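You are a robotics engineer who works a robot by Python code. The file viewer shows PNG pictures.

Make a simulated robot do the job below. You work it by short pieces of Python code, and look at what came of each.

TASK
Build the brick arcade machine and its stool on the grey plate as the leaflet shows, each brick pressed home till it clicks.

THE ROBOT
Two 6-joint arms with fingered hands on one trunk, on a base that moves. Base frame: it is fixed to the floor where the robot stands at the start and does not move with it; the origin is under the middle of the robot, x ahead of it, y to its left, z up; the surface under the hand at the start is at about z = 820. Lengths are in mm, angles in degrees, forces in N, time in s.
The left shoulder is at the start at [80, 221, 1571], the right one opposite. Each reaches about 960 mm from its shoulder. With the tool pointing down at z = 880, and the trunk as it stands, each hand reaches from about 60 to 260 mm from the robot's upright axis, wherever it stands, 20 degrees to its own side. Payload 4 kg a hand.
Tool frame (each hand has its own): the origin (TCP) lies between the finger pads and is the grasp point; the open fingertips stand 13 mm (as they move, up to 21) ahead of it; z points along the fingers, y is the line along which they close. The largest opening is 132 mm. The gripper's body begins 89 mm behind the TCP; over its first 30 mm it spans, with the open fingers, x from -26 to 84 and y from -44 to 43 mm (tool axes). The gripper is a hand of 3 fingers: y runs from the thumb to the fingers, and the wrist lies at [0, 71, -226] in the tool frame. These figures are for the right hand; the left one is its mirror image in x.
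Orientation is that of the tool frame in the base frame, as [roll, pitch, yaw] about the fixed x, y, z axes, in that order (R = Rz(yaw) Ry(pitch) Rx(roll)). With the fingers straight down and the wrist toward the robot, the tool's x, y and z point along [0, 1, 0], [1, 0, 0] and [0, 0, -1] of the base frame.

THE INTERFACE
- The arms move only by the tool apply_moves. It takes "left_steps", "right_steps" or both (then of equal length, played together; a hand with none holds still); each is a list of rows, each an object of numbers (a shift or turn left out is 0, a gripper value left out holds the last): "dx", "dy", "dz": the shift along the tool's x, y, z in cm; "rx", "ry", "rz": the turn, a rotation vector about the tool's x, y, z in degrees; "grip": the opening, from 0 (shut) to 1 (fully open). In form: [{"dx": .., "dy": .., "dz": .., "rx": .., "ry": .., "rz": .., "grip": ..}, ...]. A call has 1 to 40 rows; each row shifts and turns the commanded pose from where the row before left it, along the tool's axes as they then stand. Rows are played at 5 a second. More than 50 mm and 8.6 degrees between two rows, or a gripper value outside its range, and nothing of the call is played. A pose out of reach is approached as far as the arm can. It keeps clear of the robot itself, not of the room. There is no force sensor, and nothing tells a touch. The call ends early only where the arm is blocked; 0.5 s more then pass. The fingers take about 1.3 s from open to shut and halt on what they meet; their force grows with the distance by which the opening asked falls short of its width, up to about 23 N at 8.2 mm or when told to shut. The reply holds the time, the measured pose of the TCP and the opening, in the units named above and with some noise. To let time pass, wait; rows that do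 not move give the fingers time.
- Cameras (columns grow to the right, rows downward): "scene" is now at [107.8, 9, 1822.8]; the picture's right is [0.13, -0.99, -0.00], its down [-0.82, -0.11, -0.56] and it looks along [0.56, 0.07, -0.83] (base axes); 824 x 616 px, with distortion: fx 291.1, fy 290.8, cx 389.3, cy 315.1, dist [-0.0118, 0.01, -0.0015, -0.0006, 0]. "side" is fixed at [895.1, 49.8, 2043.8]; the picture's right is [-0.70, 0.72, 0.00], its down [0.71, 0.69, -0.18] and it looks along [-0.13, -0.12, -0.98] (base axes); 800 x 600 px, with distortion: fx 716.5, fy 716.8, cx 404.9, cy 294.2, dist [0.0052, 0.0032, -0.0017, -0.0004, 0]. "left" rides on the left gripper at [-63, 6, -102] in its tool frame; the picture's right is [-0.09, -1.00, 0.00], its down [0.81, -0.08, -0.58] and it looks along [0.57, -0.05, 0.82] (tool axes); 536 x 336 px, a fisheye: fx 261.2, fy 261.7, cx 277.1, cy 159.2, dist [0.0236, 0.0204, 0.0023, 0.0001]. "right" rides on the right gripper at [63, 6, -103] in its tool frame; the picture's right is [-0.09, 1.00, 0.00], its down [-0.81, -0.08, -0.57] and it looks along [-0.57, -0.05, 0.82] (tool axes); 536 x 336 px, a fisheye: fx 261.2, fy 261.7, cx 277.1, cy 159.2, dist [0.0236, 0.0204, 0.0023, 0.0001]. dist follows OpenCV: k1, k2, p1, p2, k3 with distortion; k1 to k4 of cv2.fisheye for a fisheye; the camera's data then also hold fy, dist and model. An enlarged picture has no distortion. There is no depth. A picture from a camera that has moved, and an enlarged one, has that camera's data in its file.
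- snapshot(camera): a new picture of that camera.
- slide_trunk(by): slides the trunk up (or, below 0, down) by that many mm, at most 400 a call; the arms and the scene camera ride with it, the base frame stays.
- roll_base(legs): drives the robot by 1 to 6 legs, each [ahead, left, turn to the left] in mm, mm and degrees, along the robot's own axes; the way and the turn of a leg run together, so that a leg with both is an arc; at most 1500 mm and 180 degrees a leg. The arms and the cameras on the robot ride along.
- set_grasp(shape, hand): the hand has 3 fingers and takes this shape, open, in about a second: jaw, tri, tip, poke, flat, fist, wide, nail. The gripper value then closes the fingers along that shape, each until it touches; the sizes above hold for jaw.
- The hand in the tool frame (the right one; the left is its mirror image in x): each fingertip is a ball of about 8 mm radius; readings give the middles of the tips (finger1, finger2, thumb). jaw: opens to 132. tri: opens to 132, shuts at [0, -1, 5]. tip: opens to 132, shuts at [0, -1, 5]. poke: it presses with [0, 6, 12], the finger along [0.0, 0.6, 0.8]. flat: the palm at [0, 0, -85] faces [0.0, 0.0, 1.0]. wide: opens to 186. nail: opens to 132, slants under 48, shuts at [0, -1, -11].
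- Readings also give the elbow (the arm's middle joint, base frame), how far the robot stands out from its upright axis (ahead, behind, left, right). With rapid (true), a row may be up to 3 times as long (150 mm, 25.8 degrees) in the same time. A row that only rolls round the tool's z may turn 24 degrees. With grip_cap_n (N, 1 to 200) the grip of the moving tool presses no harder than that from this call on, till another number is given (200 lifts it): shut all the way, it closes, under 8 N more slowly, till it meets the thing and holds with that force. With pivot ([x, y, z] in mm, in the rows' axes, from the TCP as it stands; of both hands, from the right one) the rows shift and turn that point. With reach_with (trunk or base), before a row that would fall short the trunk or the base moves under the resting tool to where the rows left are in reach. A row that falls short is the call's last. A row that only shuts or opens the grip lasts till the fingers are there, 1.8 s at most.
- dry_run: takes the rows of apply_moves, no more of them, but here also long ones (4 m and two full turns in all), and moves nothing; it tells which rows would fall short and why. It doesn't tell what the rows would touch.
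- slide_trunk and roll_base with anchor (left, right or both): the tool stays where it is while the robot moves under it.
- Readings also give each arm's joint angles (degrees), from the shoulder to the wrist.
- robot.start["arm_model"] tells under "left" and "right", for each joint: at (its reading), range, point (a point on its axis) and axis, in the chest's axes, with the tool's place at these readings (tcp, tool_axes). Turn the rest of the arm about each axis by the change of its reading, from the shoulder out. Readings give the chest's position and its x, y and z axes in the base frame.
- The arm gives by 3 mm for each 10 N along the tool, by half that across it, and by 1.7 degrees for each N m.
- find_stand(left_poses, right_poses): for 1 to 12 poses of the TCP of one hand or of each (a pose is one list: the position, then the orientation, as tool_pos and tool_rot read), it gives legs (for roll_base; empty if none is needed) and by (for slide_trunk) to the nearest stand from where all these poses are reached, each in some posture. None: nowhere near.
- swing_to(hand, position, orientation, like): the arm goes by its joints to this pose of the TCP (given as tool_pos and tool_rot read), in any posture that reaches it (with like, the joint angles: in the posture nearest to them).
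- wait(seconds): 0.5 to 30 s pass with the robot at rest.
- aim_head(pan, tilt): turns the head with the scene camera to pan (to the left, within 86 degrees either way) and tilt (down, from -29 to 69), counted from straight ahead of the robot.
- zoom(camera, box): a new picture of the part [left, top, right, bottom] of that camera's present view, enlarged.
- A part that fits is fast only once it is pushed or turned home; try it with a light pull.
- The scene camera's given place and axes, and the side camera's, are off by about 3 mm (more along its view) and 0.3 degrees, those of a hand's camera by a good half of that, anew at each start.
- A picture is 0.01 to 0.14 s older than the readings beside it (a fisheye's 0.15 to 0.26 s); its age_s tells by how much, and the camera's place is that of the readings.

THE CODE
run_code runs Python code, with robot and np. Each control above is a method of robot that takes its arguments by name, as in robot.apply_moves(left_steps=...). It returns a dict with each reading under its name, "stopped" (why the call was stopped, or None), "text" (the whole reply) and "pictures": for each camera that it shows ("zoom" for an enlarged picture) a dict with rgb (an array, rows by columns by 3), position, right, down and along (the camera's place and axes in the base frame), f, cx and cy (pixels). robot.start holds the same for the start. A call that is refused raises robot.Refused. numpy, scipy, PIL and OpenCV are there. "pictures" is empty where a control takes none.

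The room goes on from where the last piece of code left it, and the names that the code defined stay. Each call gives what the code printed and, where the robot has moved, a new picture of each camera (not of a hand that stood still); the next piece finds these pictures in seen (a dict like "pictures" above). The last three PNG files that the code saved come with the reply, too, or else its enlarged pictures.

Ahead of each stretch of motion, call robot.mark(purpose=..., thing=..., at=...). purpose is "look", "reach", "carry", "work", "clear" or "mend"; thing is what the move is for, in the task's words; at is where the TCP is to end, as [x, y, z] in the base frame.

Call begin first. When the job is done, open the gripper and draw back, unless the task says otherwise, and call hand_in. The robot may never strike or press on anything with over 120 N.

Request:
begin()

```text
The code runs in /workdir/runs/start0.
time_s: 0.0
left_tool_pos: [728.2, 221.4, 1039.7]
left_tool_rot: [151.4, 0.1, 90.0]
left_gripper_width: 132.1
left_shape: jaw
left_fingertips: [[-12.0, 74.3, 4.7], [11.8, 73.3, 4.3], [0.6, -74.6, 4.0]]
left_joint angles: [0.0, 36.6, 0.0, 56.8, 0.0, -104.6, 0.0]
left_elbow: [331.7, 221.1, 1294.5]
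right_tool_pos: [628.0, -238.3, 985.6]
right_tool_rot: [-179.9, 0.0, 90.0]
right_gripper_width: 131.7
right_shape: jaw
right_fingertips: [[12.2, 73.8, 5.0], [-11.9, 73.8, 5.0], [1.1, -75.1, 3.7]]
right_joint angles: [1.6, 44.9, 0.0, 31.4, -1.2, -116.1, -1.8]
right_elbow: [370.1, -226.9, 1330.7]
trunk travel left (down, up): [-824.0, 16.0]
robot x, y, heading: [-0.7, 0.8, 0.1]
stands out: [807.0, 290.0, 292.0, 295.0]
chest position: [6.1, -0.3, 1571.5]
chest axes: [[1.0, 0.0, -0.0037], [0.0, 1.0, 0.0], [0.0037, 0.0, 1.0]]
head pan, tilt: [7.3, 55.6]
at 0 s; pictures: scene, right, left, side
```

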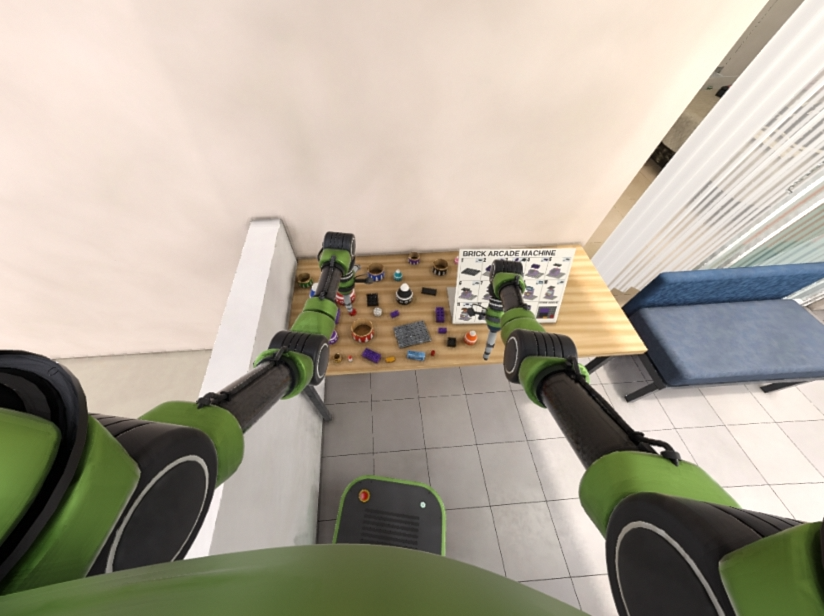

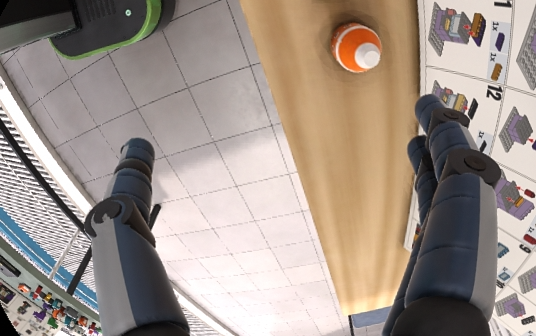

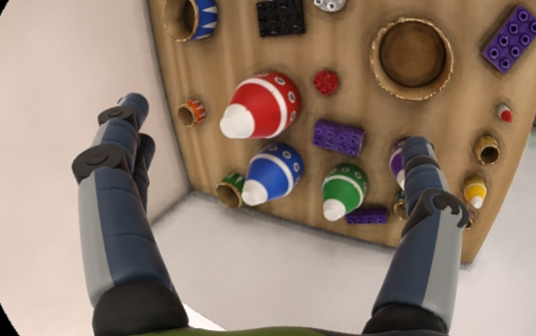

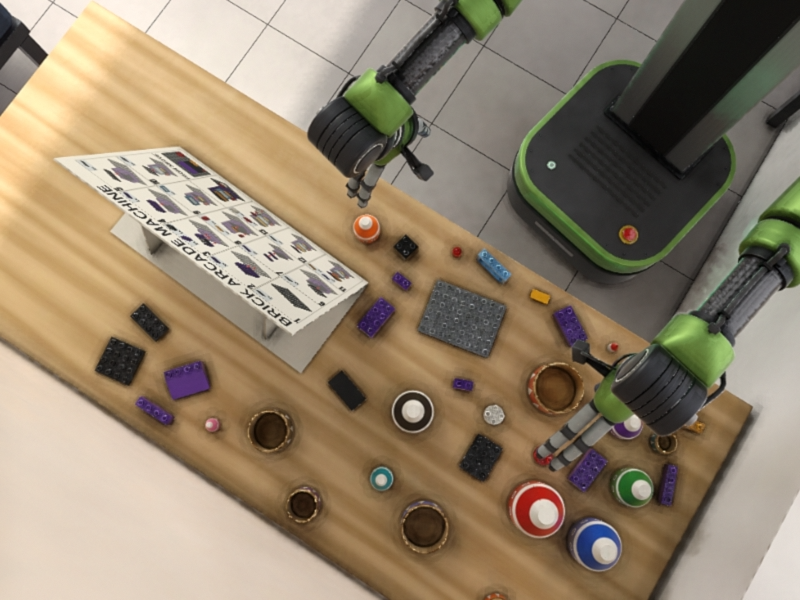

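```python
import numpy as np, cv2
from PIL import Image
print(robot.start.keys())
print(robot.start['text'])
print(robot.start['arm_model'])
r=robot.zoom(camera='scene',box=[445,240,585,335])
print(r['text'])
print({k:v for k,v in r['pictures']['zoom'].items() if k!='rgb'}, r['pictures']['zoom']['rgb'].shape)
Image.fromarray(r['pictures']['zoom']['rgb']).save('a.png')
r=robot.zoom(camera='side',box=[40,120,380,360])
Image.fromarray(r['pictures']['zoom']['rgb']).save('b.png')
```

```text
dict_keys(['stopped', 'text', 'time_s', 'left_tool_pos', 'left_tool_rot', 'left_gripper_width', 'left_shape', 'left_fingertips', 'left_joint angles', 'left_elbow', 'right_tool_pos', 'right_tool_rot', 'right_gripper_width', 'right_shape', 'right_fingertips', 'right_joint angles', 'right_elbow', 'trunk travel left (down, up)', 'robot x, y, heading', 'stands out', 'chest position', 'chest axes', 'head pan, tilt', 'pictures', 'arm_model'])
time_s: 0.0
left_tool_pos: [728.2, 221.4, 1039.7]
left_tool_rot: [151.4, 0.1, 90.0]
left_gripper_width: 132.1
left_shape: jaw
left_fingertips: [[-12.0, 74.3, 4.7], [11.8, 73.3, 4.3], [0.6, -74.6, 4.0]]
left_joint angles: [0.0, 36.6, 0.0, 56.8, 0.0, -104.6, 0.0]
left_elbow: [331.7, 221.1, 1294.5]
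right_tool_pos: [628.0, -238.3, 985.6]
right_tool_rot: [-179.9, 0.0, 90.0]
right_gripper_width: 131.7
right_shape: jaw
right_fingertips: [[12.2, 73.8, 5.0], [-11.9, 73.8, 5.0], [1.1, -75.1, 3.7]]
right_joint angles: [1.6, 44.9, 0.0, 31.4, -1.2, -116.1, -1.8]
right_elbow: [370.1, -226.9, 1330.7]
trunk travel left (down, up): [-824.0, 16.0]
robot x, y, heading: [-0.7, 0.8, 0.1]
stands out: [807.0, 290.0, 292.0, 295.0]
chest position: [6.1, -0.3, 1571.5]
chest axes: [[1.0, 0.0, -0.0037], [0.0, 1.0, 0.0], [0.0037, 0.0, 1.0]]
head pan, tilt: [7.3, 55.6]
{'left': {'at': [0.0, 36.62, 0.0, 56.76, 0.0, -104.58, -0.02], 'range': [[-107.0, 107.0], [-66.0, 124.0], [0.0, 0.0], [2.0, 147.0], [-164.0, 164.0], [-115.0, 115.0], [-172.0, 172.0]], 'point': [[73.7, 220.9, 104.0], [74.1, 220.9, 0.4], [141.6, 220.9, -89.6], [329.3, 220.9, -277.0], [440.9, 220.9, -308.0], [673.0, 220.9, -293.4], [659.7, 220.9, -362.1]], 'axis': [[-0.0037, 0.0, 1.0], [0.0, -1.0, 0.0], [0.0, 0.0, 0.0], [0.0, -1.0, 0.0], [-0.998, 0.0, -0.0626], [0.0, -1.0, 0.0], [0.1907, 0.0, 0.9817]], 'slides': [False, False, False, False, False, False, False], 'tcp': [720.6, 220.9, -525.0], 'tool_axes': [[0.0004, 1.0, 0.0], [0.8746, -0.0003, 0.4849], [0.4849, -0.0002, -0.8746]]}, 'right': {'at': [1.63, 44.86, 0.0, 31.36, -1.16, -116.07, -1.76], 'range': [[-107.0, 107.0], [-66.0, 124.0], [0.0, 0.0], [2.0, 147.0], [-164.0, 164.0], [-115.0, 115.0], [-172.0, 172.0]], 'point': [[73.7, -220.8, 104.0], [74.1, -220.8, 0.4], [153.7, -223.0, -79.0], [366.3, -229.1, -237.5], [463.8, -231.8, -300.1], [689.8, -238.3, -354.6], [645.1, -238.3, -408.5]], 'axis': [[0.0037, 0.0, -1.0], [-0.0285, -0.9996, -0.0001], [0.0, 0.0, 0.0], [-0.0285, -0.9996, -0.0001], [0.9717, -0.0277, -0.2345], [-0.0237, -0.9995, 0.0196], [-0.6381, 0.0001, -0.7699]], 'slides':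 [False, False, False, False, False, False, False], 'tcp': [620.4, -238.3, -580.6], 'tool_axes': [[0.0001, 1.0, 0.0], [1.0, -0.0001, 0.0061], [0.0061, 0.0, -1.0]]}}
5.85 times; it has an f, cx and cy of its own
{'position': array([ 107.8,    9. , 1822.8]), 'right': array([ 1.274e-01, -9.918e-01, -5.000e-04]), 'down': array([-0.8201, -0.1051, -0.5625]), 'along': array([ 0.5579,  0.0721, -0.8268]), 'f': 1702.4, 'cx': -326.2, 'cy': 467.4, 'age_s': 0.037} (613, 824, 3)
at 0 s; pictures: a.png, b.png
```

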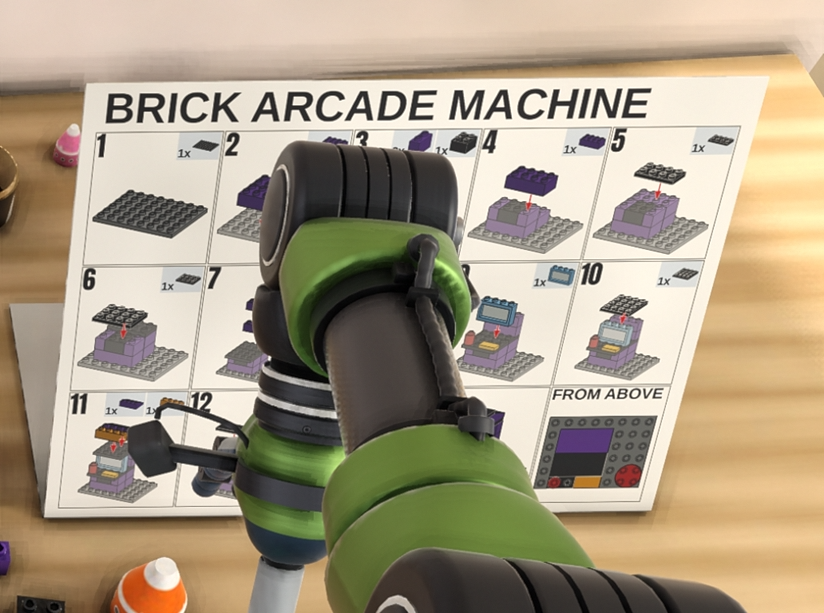

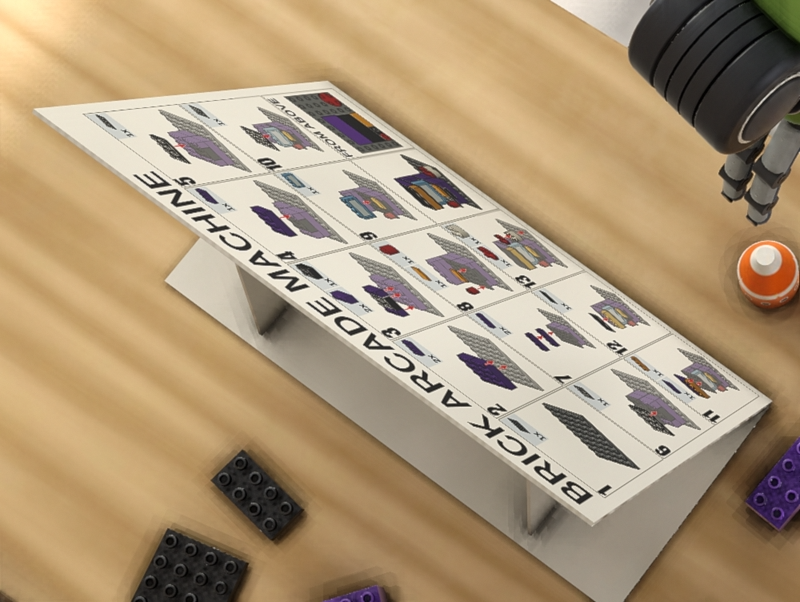

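```python
import pickle
def cam(p): return {k:(np.array(v) if k in('position','right','down','along') else v) for k,v in p.items()}
def proj(c,P):
    P=np.asarray(P,float); d=P-c['position']
    x=d@c['right']; y=d@c['down']; z=d@c['along']
    xn=x/z; yn=y/z
    fy=c.get('fy',c['f'])
    if 'dist' in c and c.get('dist') is not None:
        D=c['dist']
        if len(D)==4:
            r=np.sqrt(x*x+y*y)+1e-12; th=np.arctan2(r,z)
            thd=th*(1+D[0]*th**2+D[1]*th**4+D[2]*th**6+D[3]*th**8)
            xn=x/r*thd; yn=y/r*thd
        else:
            r2=xn*xn+yn*yn; k=1+D[0]*r2+D[1]*r2*r2+D[4]*r2**3
            xd=xn*k+2*D[2]*xn*yn+D[3]*(r2+2*xn*xn); yd=yn*k+D[2]*(r2+2*yn*yn)+2*D[3]*xn*yn
            xn,yn=xd,yd
    return np.stack([c['cx']+c['f']*xn,c['cy']+fy*yn],-1)
def ray(c,uv):
    uv=np.asarray(uv,float).reshape(-1,2)
    fy=c.get('fy',c['f'])
    xn=(uv[:,0]-c['cx'])/c['f']; yn=(uv[:,1]-c['cy'])/fy
    if 'dist' in c and c.get('dist') is not None:
        D=c['dist']
        if len(D)==4:
            thd=np.hypot(xn,yn)+1e-12; th=thd.copy()
            for i in range(20): th=thd/(1+D[0]*th**2+D[1]*th**4+D[2]*th**6+D[3]*th**8)
            v=np.stack([xn/thd*np.sin(th),yn/thd*np.sin(th),np.cos(th)],-1)
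        else:
            K=np.eye(3); p=cv2.undistortPoints(np.stack([xn,yn],-1).reshape(-1,1,2),K,np.array(D,float)).reshape(-1,2)
            v=np.c_[p,np.ones(len(p))]
    else: v=np.stack([xn,yn,np.ones_like(xn)],-1)
    w=v[:,0:1]*c['right']+v[:,1:2]*c['down']+v[:,2:3]*c['along']
    return w/np.linalg.norm(w,axis=1,keepdims=True)
def onz(c,uv,z):
    w=ray(c,uv); t=(z-c['position'][2])/w[:,2]
    return (c['position']+w*t[:,None]).squeeze()
def zoom(camn,box):
    return robot.zoom(camera=camn,box=[int(b) for b in box])['pictures']['zoom']
def save(n,a): Image.fromarray(np.ascontiguousarray(a).astype(np.uint8)).save(n)
S0=robot.start['pictures']
for k in S0: print(k,{a:b for a,b in S0[k].items() if a!='rgb'})
def mosaic(camn,P,cbase,step=(120,90),size=(133,100)):
    # P: HxWx3 world points; gathers 6x zooms to cover them
    uv=proj(cbase,P); H,W=cbase['rgb'].shape[:2]
    out=np.zeros(P.shape[:2]+(3,),np.float32); best=np.full(P.shape[:2],-1e9)
    u0,v0=np.clip(uv.reshape(-1,2).min(0)-6,0,None); u1,v1=np.minimum(uv.reshape(-1,2).max(0)+6,[W,H])
    zs=[]
    nu=max(1,int(np.ceil((u1-u0-size[0])/step[0]))+1); nv=max(1,int(np.ceil((v1-v0-size[1])/step[1]))+1)
    for i in range(nu):
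        for j in range(nv):
            a=min(u0+i*step[0],W-size[0]); b=min(v0+j*step[1],H-size[1])
            m=(uv[...,0]>a)&(uv[...,0]<a+size[0])&(uv[...,1]>b)&(uv[...,1]<b+size[1])
            if not m.any(): continue
            z=zoom(camn,[a,b,a+size[0],b+size[1]]); zs.append(z)
            q=proj(z,P).astype(np.float32); h,w=z['rgb'].shape[:2]
            sc=np.minimum(np.minimum(q[...,0],w-1-q[...,0]),np.minimum(q[...,1],h-1-q[...,1]))
            im=cv2.remap(z['rgb'],q[...,0],q[...,1],cv2.INTER_CUBIC)
            mm=(sc>best)&(sc>=0); out[mm]=im[mm]; best[mm]=sc[mm]
    return out.astype(np.uint8),zs
def tri(cs,uvs):
    A=np.zeros((3,3)); b=np.zeros(3)
    for c,uv in zip(cs,uvs):
        w=ray(c,uv)[0]; M=np.eye(3)-np.outer(w,w); A+=M; b+=M@c['position']
    P=np.linalg.solve(A,b)
    return P,[float(np.linalg.norm(np.cross(P-c['position'],ray(c,uv)[0]))) for c,uv in zip(cs,uvs)]
za=zoom('scene',[445,240,585,335]); zb=zoom('side',[40,120,380,360])
save('a.png',za['rgb']); 
print(za['rgb'].shape,zb['rgb'].shape)
for a,b in [((86,83),(594,524)),((769,76),(34,109)),((652,511),(328,82)),((44,517),(771,401))]:
    print(tri([za,zb],[a,b]))
```

```text
scene {'position': array([ 107.8,    9. , 1822.8]), 'right': array([ 1.274e-01, -9.918e-01, -5.000e-04]), 'down': array([-0.8201, -0.1051, -0.5625]), 'along': array([ 0.5579,  0.0721, -0.8268]), 'f': 291.1, 'cx': 389.3, 'cy': 315.1, 'fy': 290.8, 'dist': array([-0.0118,  0.01  , -0.0015, -0.0006,  0.    ]), 'model': 'radial', 'age_s': 0.037}
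right {'position': array([ 634.9, -174. , 1088.1]), 'right': array([ 0.9958, -0.0917, -0.0017]), 'down': array([-0.074 , -0.815 ,  0.5747]), 'along': array([-0.0541, -0.5722, -0.8184]), 'f': 261.2, 'cx': 277.1, 'cy': 159.2, 'fy': 261.7, 'dist': array([0.0236, 0.0204, 0.0023, 0.0001]), 'model': 'fisheye', 'age_s': 0.183}
left {'position': array([ 684.6,  159.2, 1133.3]), 'right': array([-0.8745, -0.0915, -0.4763]), 'down': array([-0.3405,  0.8152,  0.4685]), 'along': array([ 0.3454,  0.5719, -0.7441]), 'f': 261.2, 'cx': 277.1, 'cy': 159.2, 'fy': 261.7, 'dist': array([0.0236, 0.0204, 0.0023, 0.0001]), 'model': 'fisheye', 'age_s': 0.231}
side {'position': array([ 895.1,   49.8, 2043.8]), 'right': array([-0.6969,  0.7172,  0.    ]), 'down': array([ 0.7056,  0.6856, -0.1788]), 'along': array([-0.1282, -0.1246, -0.9839]), 'f': 716.5, 'cx': 404.9, 'cy': 294.2, 'fy': 716.8, 'dist': array([ 0.0052,  0.0032, -0.0017, -0.0004,  0.    ]), 'model': 'radial', 'age_s': 0.075}
(613, 824, 3) (602, 800, 3)
(array([ 915.27605681, -140.61098024, 1092.36381738]), [0.9746569110374484, 0.974656911037433])
(array([ 973.87240357, -556.332059  , 1092.75820595]), [1.1913822292312182, 1.191382229231265])
(array([ 826.09315563, -579.00625482,  831.64048306]), [1.2862223027077726, 1.2862223027078072])
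(array([ 767.50475043, -163.31651535,  832.40077605]), [0.0995507740261268, 0.09955077402615493])
at 0 s; pictures: a.png
```

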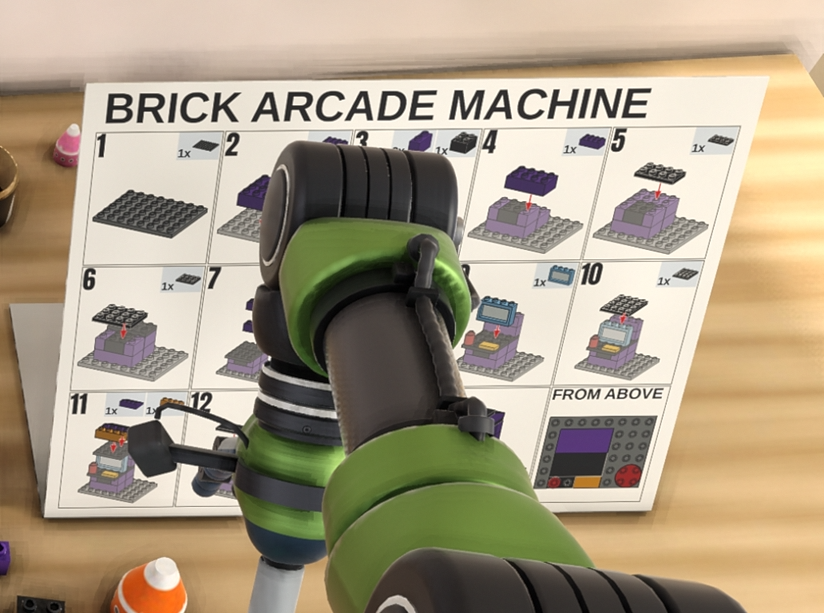

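```python
TL=np.array([915.3,-140.6,1092.4]);TR=np.array([973.9,-556.3,1092.8]);BR=np.array([826.1,-579,831.6]);BL=np.array([767.5,-163.3,832.4])
def leafP(W=2100,H=1500):
    u,v=np.meshgrid(np.linspace(0,1,W),np.linspace(0,1,H)); u=u[...,None]; v=v[...,None]
    return (TL*(1-u)+TR*u)*(1-v)+(BL*(1-u)+BR*u)*v
LP=leafP()
leaf,zs=mosaic('side',LP,S0['side'])
save('leaf.png',leaf)
def topP(x0,x1,y0,y1,z,s):
    # picture: up=+x, right=-y
    xs=np.arange(x1,x0,-1/s); ys=np.arange(y1,y0,-1/s)
    Y,X=np.meshgrid(ys,xs); return np.stack([X,Y,np.full_like(X,z)],-1)
TP=topP(530,1250,-500,480,835,2)
top,zs0=mosaic('side',TP,S0['side'])
save('top.png',top)
```

```text
at 0 s; pictures: top.png
```

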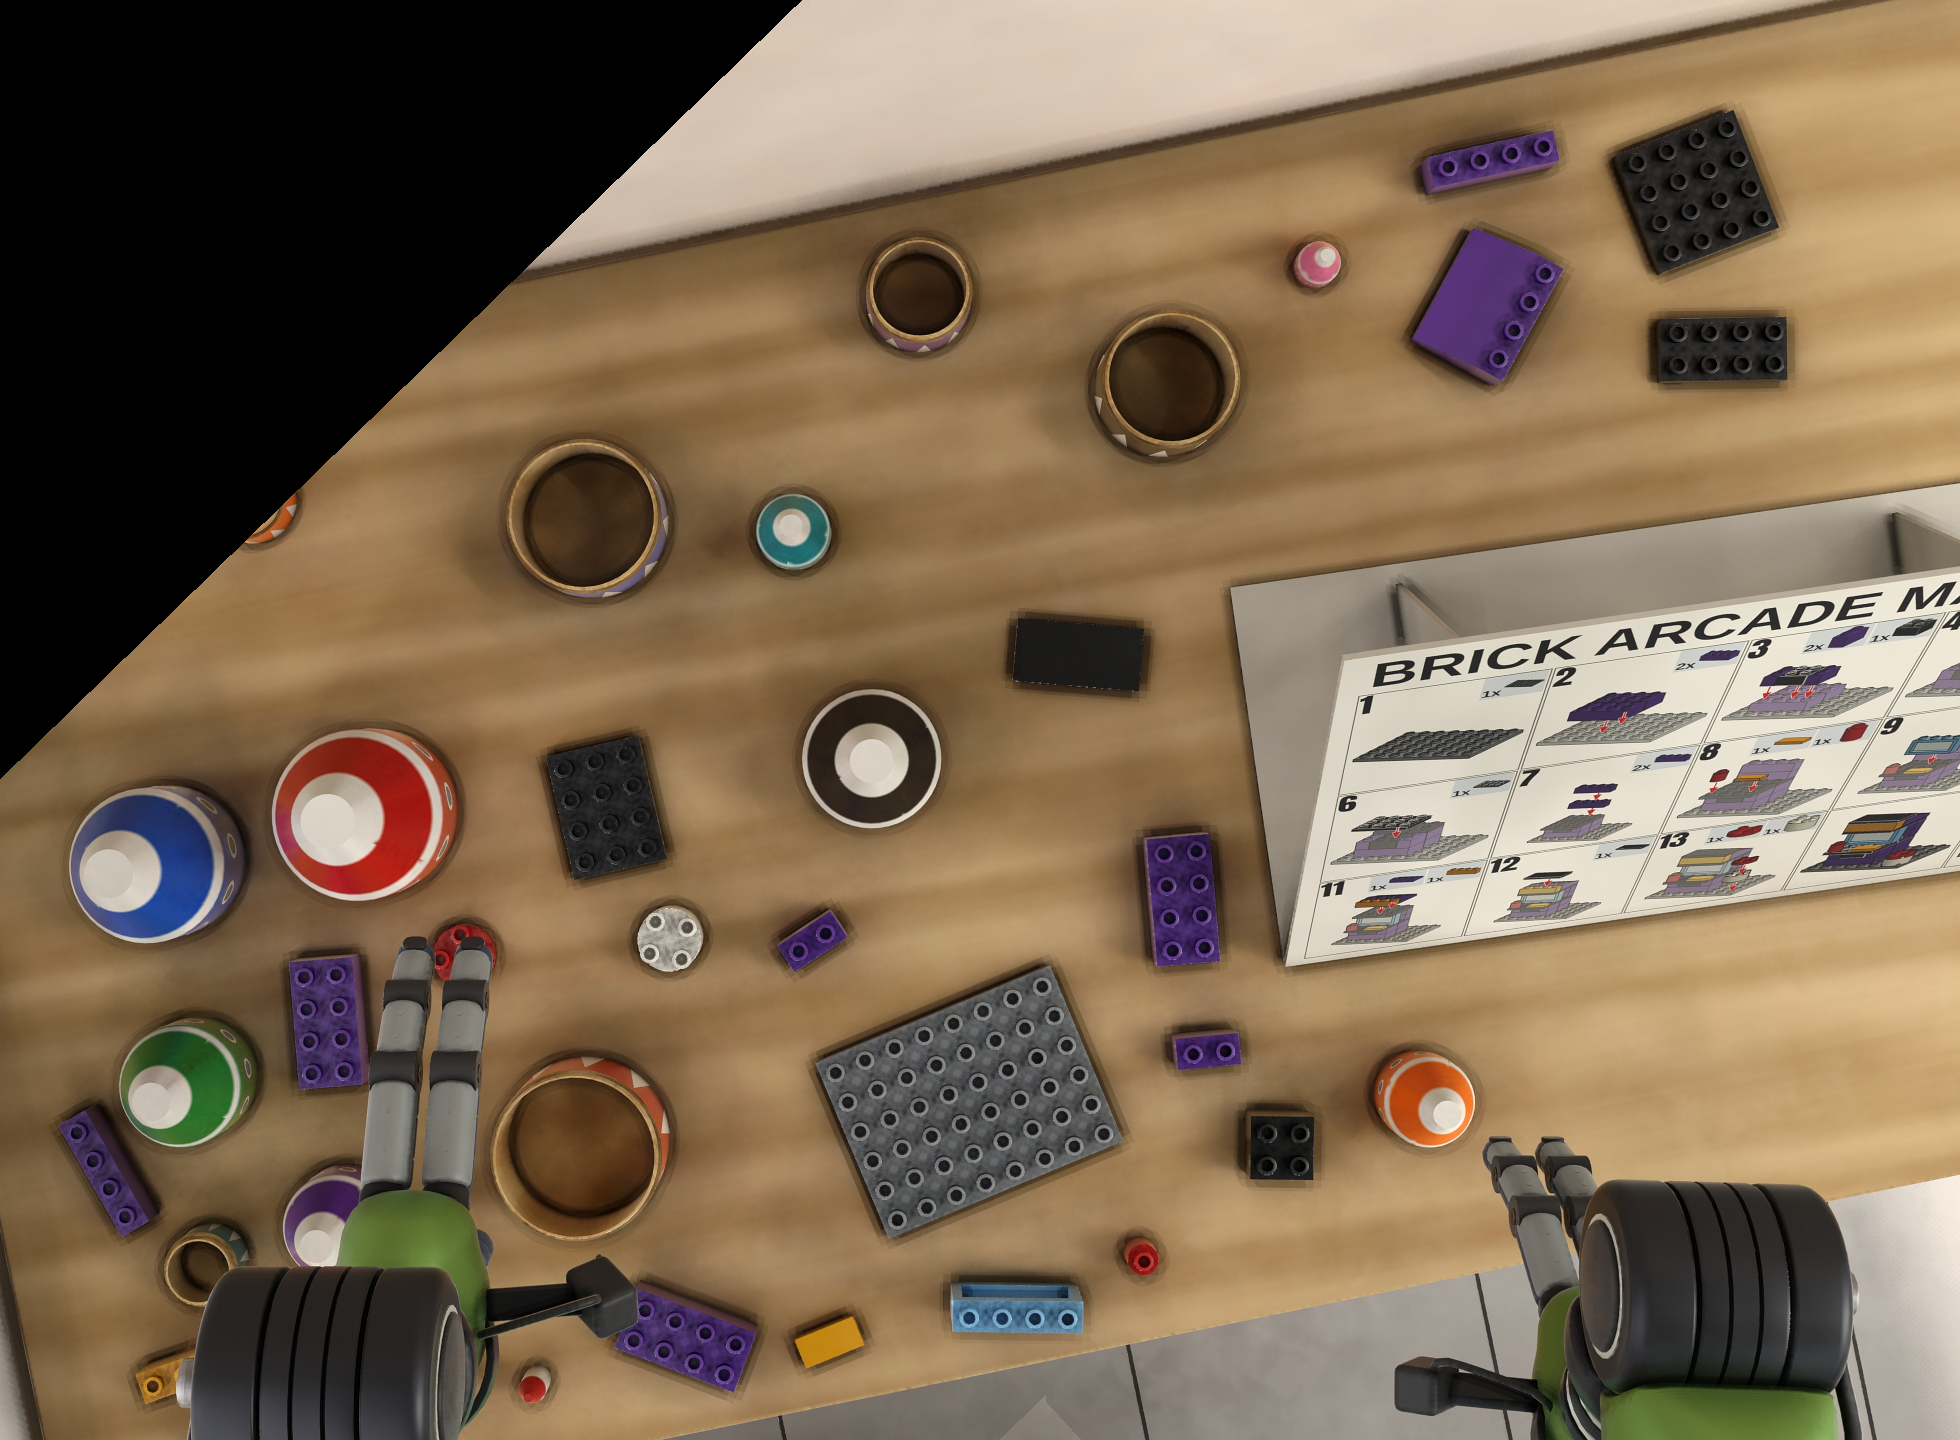

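View /workdir/runs/start0/leaf.png

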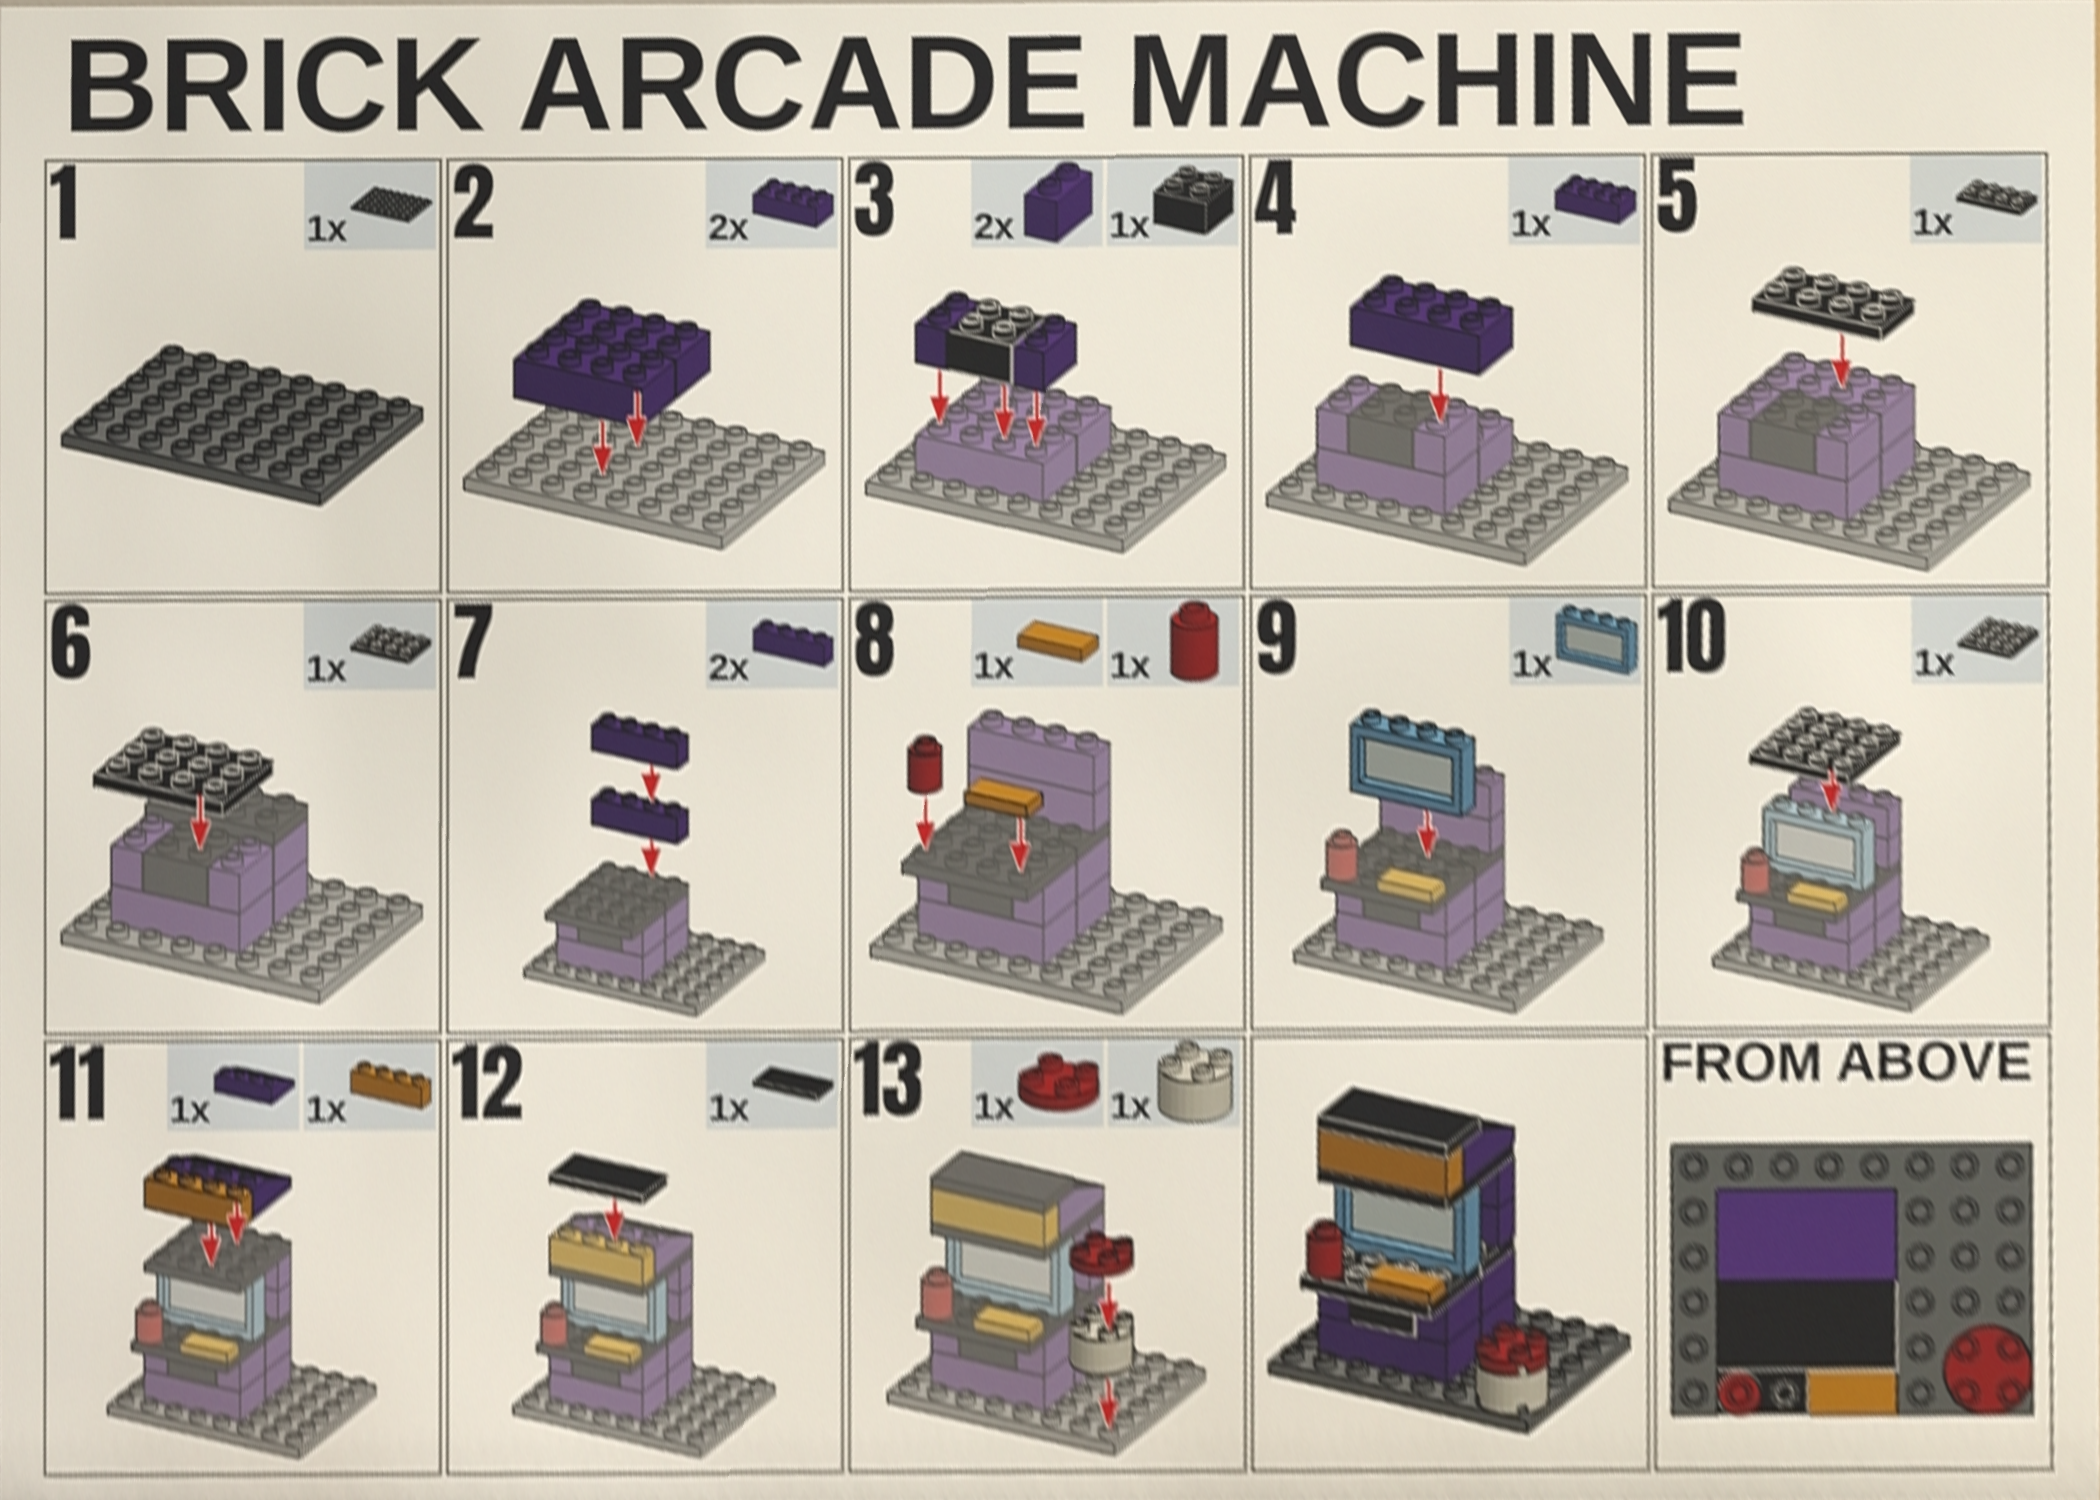

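```python
import time
z1=zoom('scene',[285,240,425,345]); z2=zoom('scene',[320,290,460,395]); z3=zoom('scene',[380,240,520,345])
save('a.png',z1['rgb']);save('b.png',z2['rgb']);save('c.png',z3['rgb'])
print([m for m in dir(robot) if not m.startswith('_')])
```

```text
['Refused', 'start']
at 0 s; pictures: a.png, b.png, c.png
```

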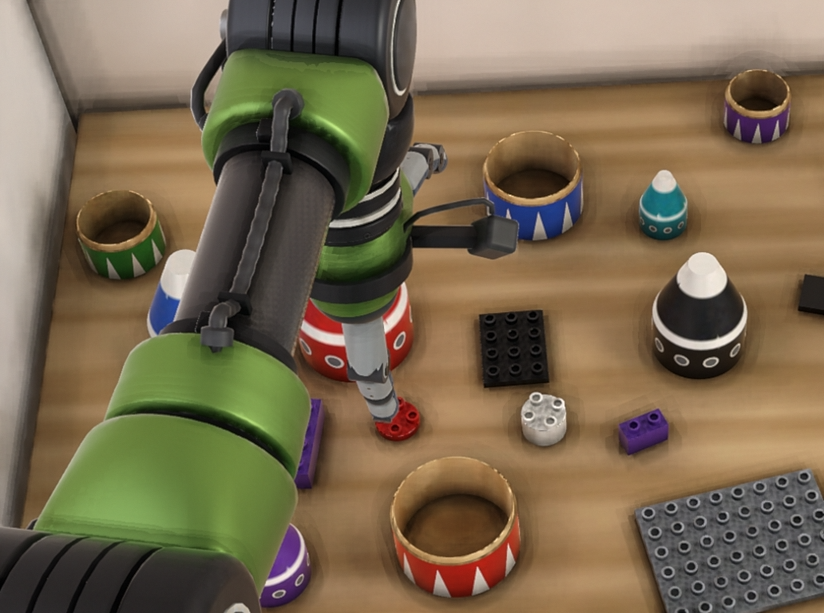

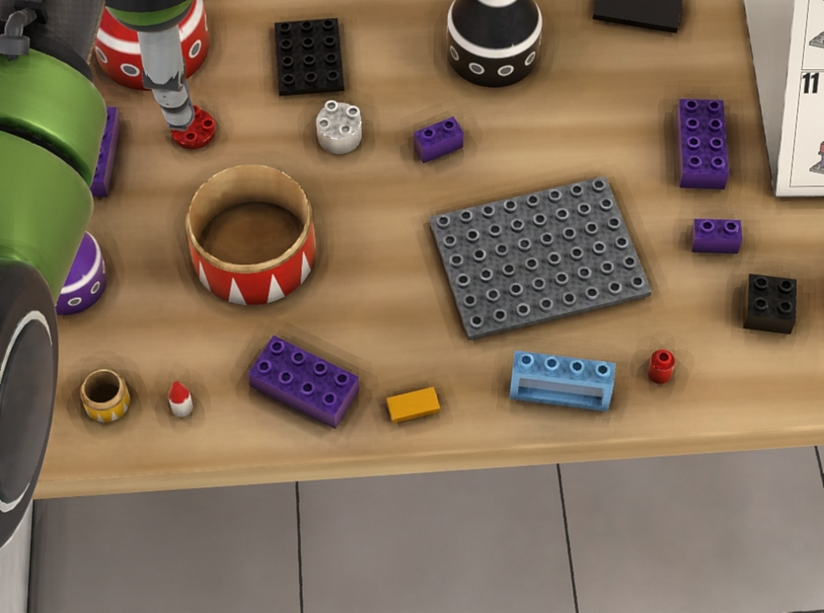

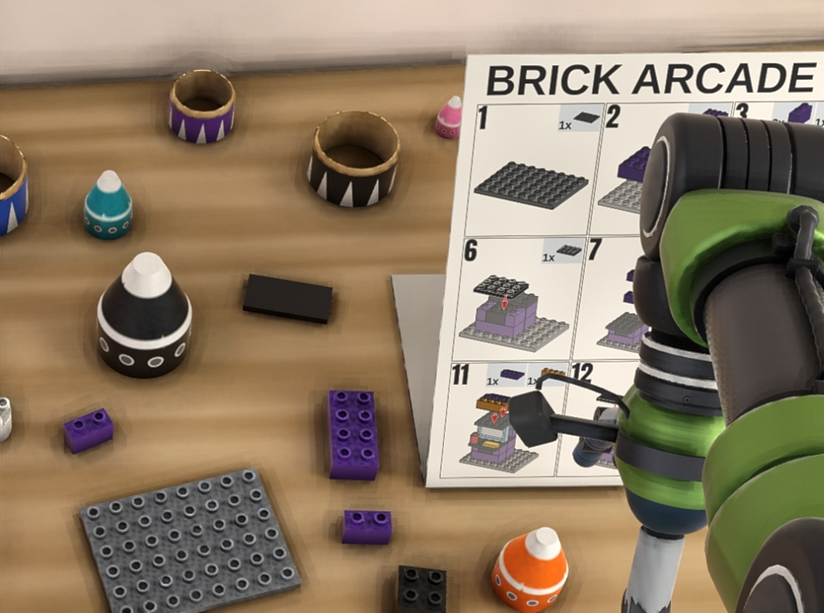

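```python
save('a.png',cv2.resize(leaf[595:1035,845:2050],None,fx=1.7,fy=1.7,interpolation=cv2.INTER_CUBIC))
zr=zoom('right',[0,0,536,336]); print({k:v for k,v in zr.items() if k!='rgb'},zr['rgb'].shape)
zs_=zoom('side',[520,330,700,480]); save('b.png',zs_['rgb'])
zs_=zoom('side',[290,70,470,220]); save('c.png',zs_['rgb'])
```

```text
{'position': array([ 634.9, -174. , 1088.1]), 'right': array([ 0.9958, -0.0917, -0.0017]), 'down': array([-0.074 , -0.815 ,  0.5747]), 'along': array([-0.0541, -0.5722, -0.8184]), 'f': 125.0, 'cx': 267.8, 'cy': 267.8, 'age_s': 0.183} (536, 536, 3)
at 0 s; pictures: b.png, c.png
```

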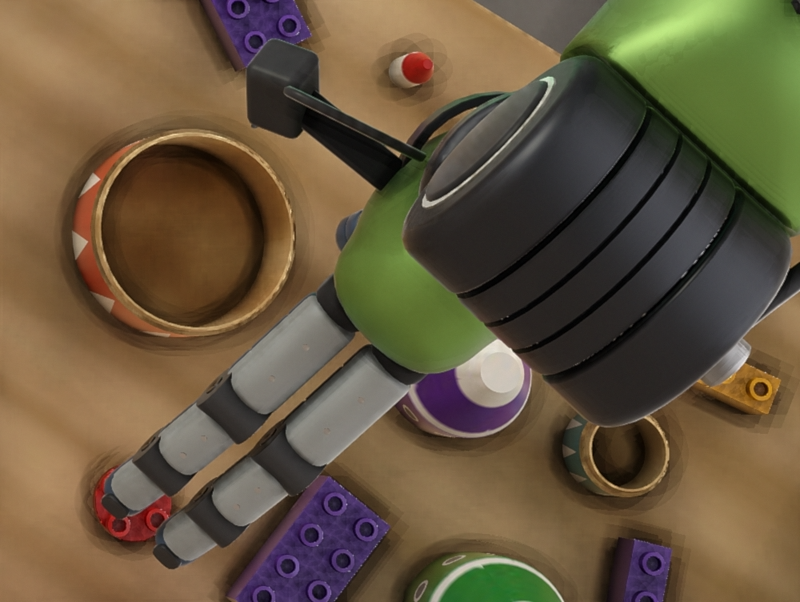

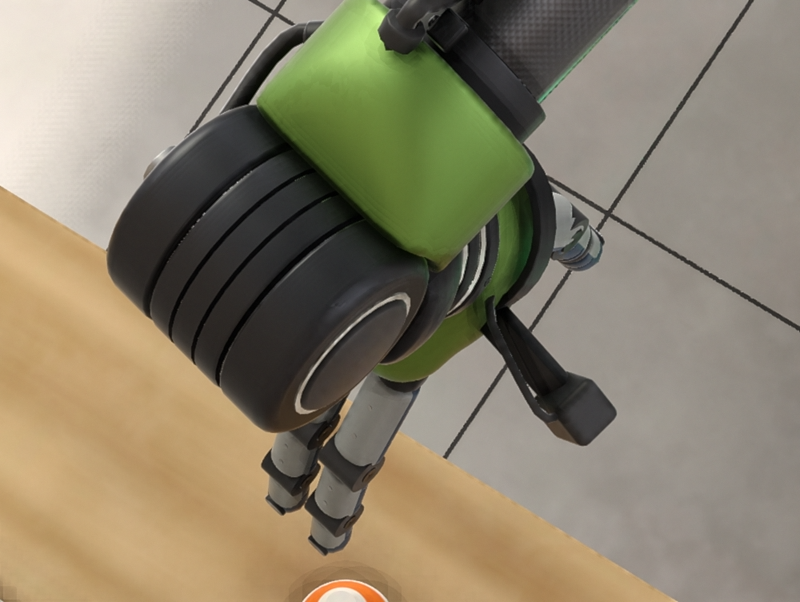

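View /workdir/runs/start0/a.png

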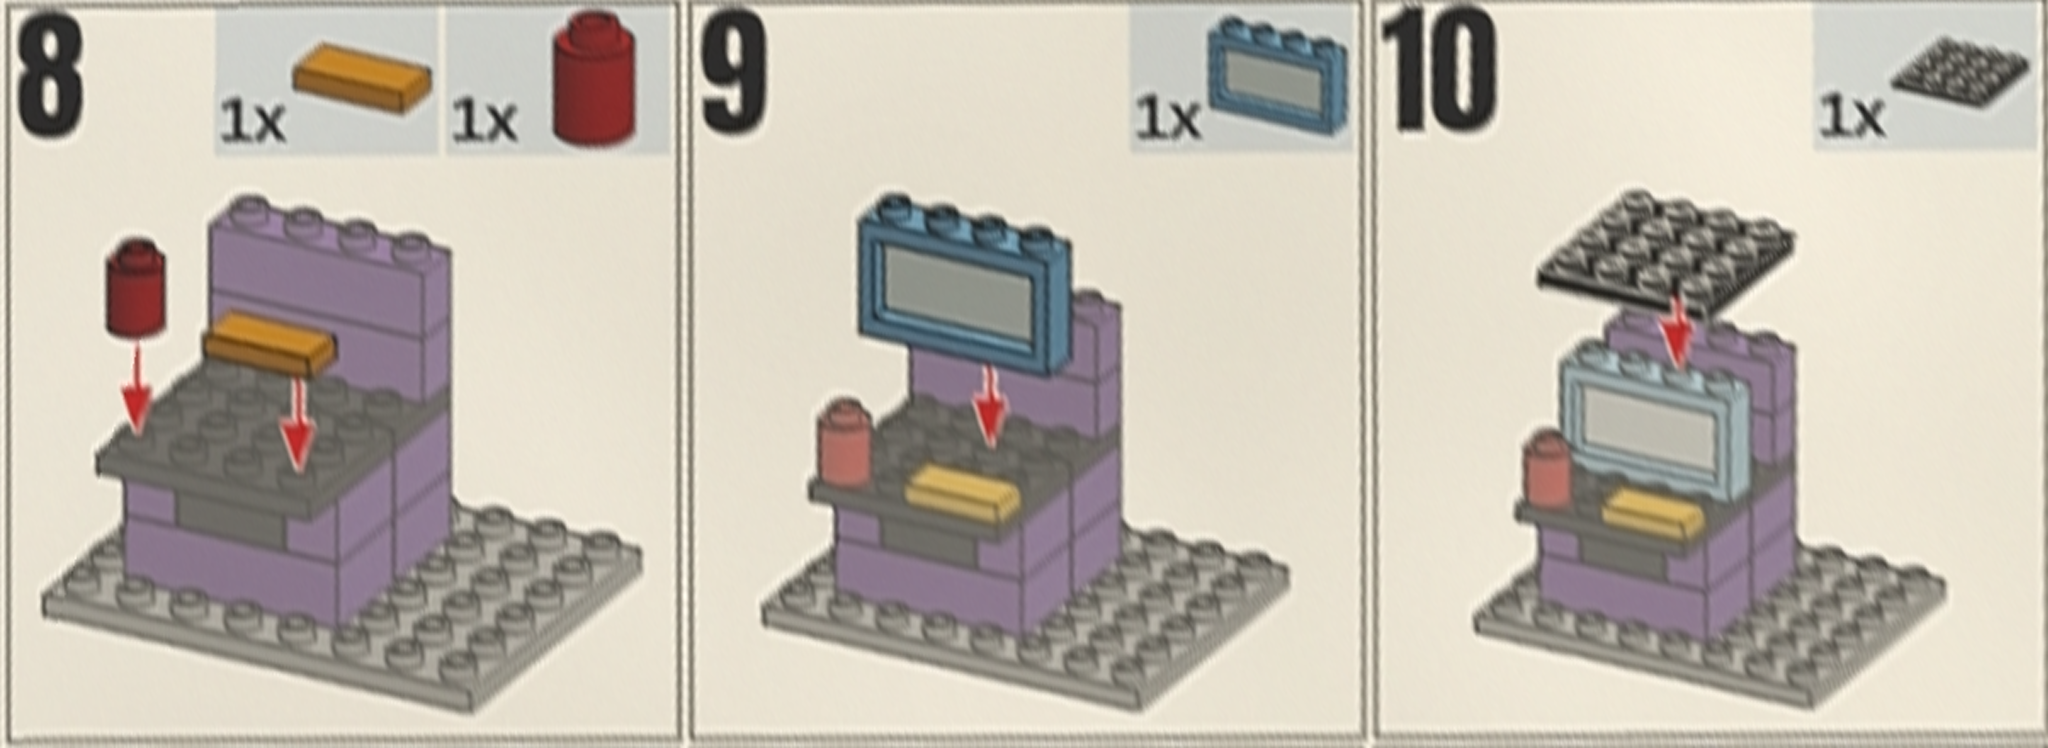

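```python
from scipy.spatial.transform import Rotation as Rot
from scipy.optimize import least_squares, minimize
AM=robot.start['arm_model']
JI=[0,1,3,4,5,6]
def rotm(a,ang):
    a=np.asarray(a,float); a=a/np.linalg.norm(a); K=np.array([[0,-a[2],a[1]],[a[2],0,-a[0]],[-a[1],a[0],0]])
    return np.eye(3)+np.sin(ang)*K+(1-np.cos(ang))*K@K
def fk(h,q,chest=None,pts=False):
    m=AM[h]; R=np.eye(3); t=np.zeros(3); P=[]
    for k,j in enumerate(JI):
        p=np.array(m['point'][j]); P.append(R@p+t)
        Rj=rotm(m['axis'][j],np.radians(q[k]-m['at'][j]))
        t=t+R@(p-Rj@p); R=R@Rj
    pos=R@np.array(m['tcp'])+t; Rt=R@np.array(m['tool_axes']).T
    if chest is not None:
        cp,cR=chest; pos=cp+cR@pos; Rt=cR@Rt; P=[cp+cR@p for p in P]
    return (pos,Rt,P) if pts else (pos,Rt)
def chest_of(r): return (np.array(r['chest position'],float),np.array(r['chest axes'],float).T)
def q_of(r,h): return np.array(r[h+'_joint angles'])[JI]
def Rrpy(rpy): return Rot.from_euler('xyz',rpy,degrees=True).as_matrix()
def Rdown(yaw): return Rrpy([180,0,yaw])
LIM=np.array(AM['left']['range'])[JI]
for h in('left','right'):
    p,R=fk(h,q_of(robot.start,h),chest_of(robot.start)); print(p,Rot.from_matrix(R).as_euler('xyz',degrees=True))
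# analytic-ish IK
WT=np.array([0,71,-226.])
def wrist_tool(h):
    p,R,P=fk(h,np.array(AM[h]['at'])[JI],pts=True); return R.T@(P[4]-p)
print(wrist_tool('left'),wrist_tool('right'))
def ik(h,pos,R,chest,q0):
    def f(q):
        p,Rt=fk(h,q,chest); return np.r_[p-pos,200*Rot.from_matrix(Rt@R.T).as_rotvec()]
    s=least_squares(f,q0,method='lm',xtol=1e-6,ftol=1e-6); return s.x,np.linalg.norm(s.fun)
def wrap(a): return (np.asarray(a)+180)%360-180
def iks(h,pos,R,chest):
    out=[]
    for q0 in([0,30,60,0,-60,0],[0,30,60,90,-60,90],[0,30,60,-90,-60,-90],[0,30,60,0,-60,170]):
        q,e=ik(h,pos,R,chest,np.array(q0,float))
        if e<0.5:
            q=wrap(q); q2=q.copy(); q2[3]=wrap(q[3]+180); q2[4]=-q[4]+2*Q6Z[h]; q2[5]=wrap(q[5]+180)
            q2,e2=ik(h,pos,R,chest,q2)
            return [q,wrap(q2)]
    return []
Q6Z={'left':0,'right':0}
def margin(q): return float(np.min(np.minimum(q-LIM[:,0],LIM[:,1]-q)))
C0=chest_of(robot.start)
for dx,dz in[(0,0),(0,-200),(0,-350),(150,-200),(150,-350)]:
    ch=(C0[0]+[dx,0,dz],C0[1]); print('dx,dz',dx,dz)
    for yaw in range(-158,202,45):
        s=iks('right',np.array([700,0,880.]),Rdown(yaw),ch)
        print('  ',yaw,[(np.round(q).astype(int).tolist(),round(margin(q))) for q in s])
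```

```text
[ 724.66646627  220.63171122 1043.86502853] [ 1.51206917e+02 -2.96229673e-03  8.99978685e+01]
[ 624.88501695 -238.43096605  989.19966151] [1.79813632e+02 1.48037075e-02 9.00638741e+01]
[-1.904000e-02  7.067188e+01 -2.256386e+02] [ 6.9400000e-03  7.0778600e+01 -2.2557666e+02]
dx,dz 0 0
   -158 []
   -113 []
   -68 []
   -23 []
   22 []
   67 []
   112 []
   157 []
dx,dz 0 -200
   -158 [([-26, 53, 32, -40, -88, -84], 27), ([-26, 53, 32, 140, 88, 96], 24)]
   -113 [([-24, 39, 58, -30, -70, -129], 43), ([-24, 39, 58, 150, 70, 51], 14)]
   -68 [([-19, 35, 65, 2, -60, 177], -5), ([-19, 35, 65, -178, 60, -3], -14)]
   -23 [([-15, 40, 57, 32, -72, 124], 43), ([-15, 40, 57, -148, 72, -56], 16)]
   22 [([-14, 56, 26, 39, -89, 78], 24), ([-14, 56, 26, -141, 89, -102], 23)]
   67 []
   112 []
   157 []
dx,dz 0 -350
   -158 [([-26, 53, 56, -42, -107, -100], 8), ([-26, 53, 56, 138, 107, 80], 8)]
   -113 [([-24, 44, 74, -28, -88, -140], 27), ([-24, 44, 74, 152, 89, 40], 12)]
   -68 [([-19, 41, 80, 2, -81, 178], -6), ([-19, 41, 80, -178, 81, -2], -14)]
   -23 [([-15, 45, 73, 31, -90, 135], 25), ([-15, 45, 73, -149, 90, -45], 15)]
   22 [([-14, 55, 53, 42, -109, 96], 6), ([-14, 55, 53, -138, 109, -84], 6)]
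   67 [([-16, 75, 12, 27, -117, 45], -2), ([-16, 75, 12, -153, 117, -135], -2)]
   112 []
   157 [([-24, 69, 24, -31, -121, -53], -6), ([-24, 69, 24, 149, 121, 127], -6)]
dx,dz 150 -200
   -158 [([-33, 24, 82, -42, -109, -93], 6), ([-33, 24, 82, 138, 109, 87], 6)]
   -113 [([-32, 16, 94, -32, -85, -130], 30), ([-32, 16, 94, 148, 85, 50], 16)]
   -68 [([-26, 12, 100, -3, -72, -176], -4), ([-26, 12, 100, 178, 72, 4], -14)]
   -23 [([-19, 15, 95, 29, -82, 136], 33), ([-19, 15, 95, -151, 82, -44], 13)]
   22 [([-17, 23, 84, 42, -106, 98], 9), ([-17, 23, 84, -138, 106, -82], 9)]
   67 [([-20, 31, 71, 34, -128, 58], -13), ([-20, 31, 71, -146, 129, -122], -14)]
   112 [([-25, 35, 65, 3, -139, 4], -24), ([-25, 35, 65, -177, 139, -176], -24)]
   157 [([-30, 32, 70, -31, -131, -52], -16), ([-30, 32, 70, 149, 131, 128], -16)]
dx,dz 150 -350
   -158 [([-33, 33, 95, -50, -124, -110], -9), ([-33, 33, 95, 130, 124, 70], -9)]
   -113 [([-32, 26, 107, -33, -104, -142], 11), ([-32, 26, 107, 147, 104, 38], 11)]
   -68 [([-26, 23, 112, -2, -95, -177], -5), ([-26, 23, 112, 178, 95, 3], -14)]
   -23 [([-19, 25, 108, 29, -102, 147], 13), ([-19, 25, 108, -151, 102, -33], 13)]
   22 [([-17, 32, 97, 48, -121, 114], -6), ([-17, 32, 97, -132, 121, -66], -6)]
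   67 [([-20, 38, 85, 49, -144, 78], -29), ([-20, 38, 85, -131, 144, -102], -29)]
   112 [([-25, 41, 79, 5, -160, 7], -45), ([-25, 41, 79, -175, 160, -173], -45)]
   157 [([-30, 39, 84, -46, -148, -72], -33), ([-30, 39, 84, 134, 148, 108], -33)]
at 0 s; pictures: none, as the robot has not moved
```

```python
zs1=zoom('side',[500,100,800,600]); zc1=zoom('scene',[170,190,400,450])
save('a.png',zs1['rgb']); save('b.png',zc1['rgb'])
zl=zoom('left',[140,130,536,336]); save('c.png',zl['rgb'])
```

```text
at 0 s; pictures: a.png, b.png, c.png
```

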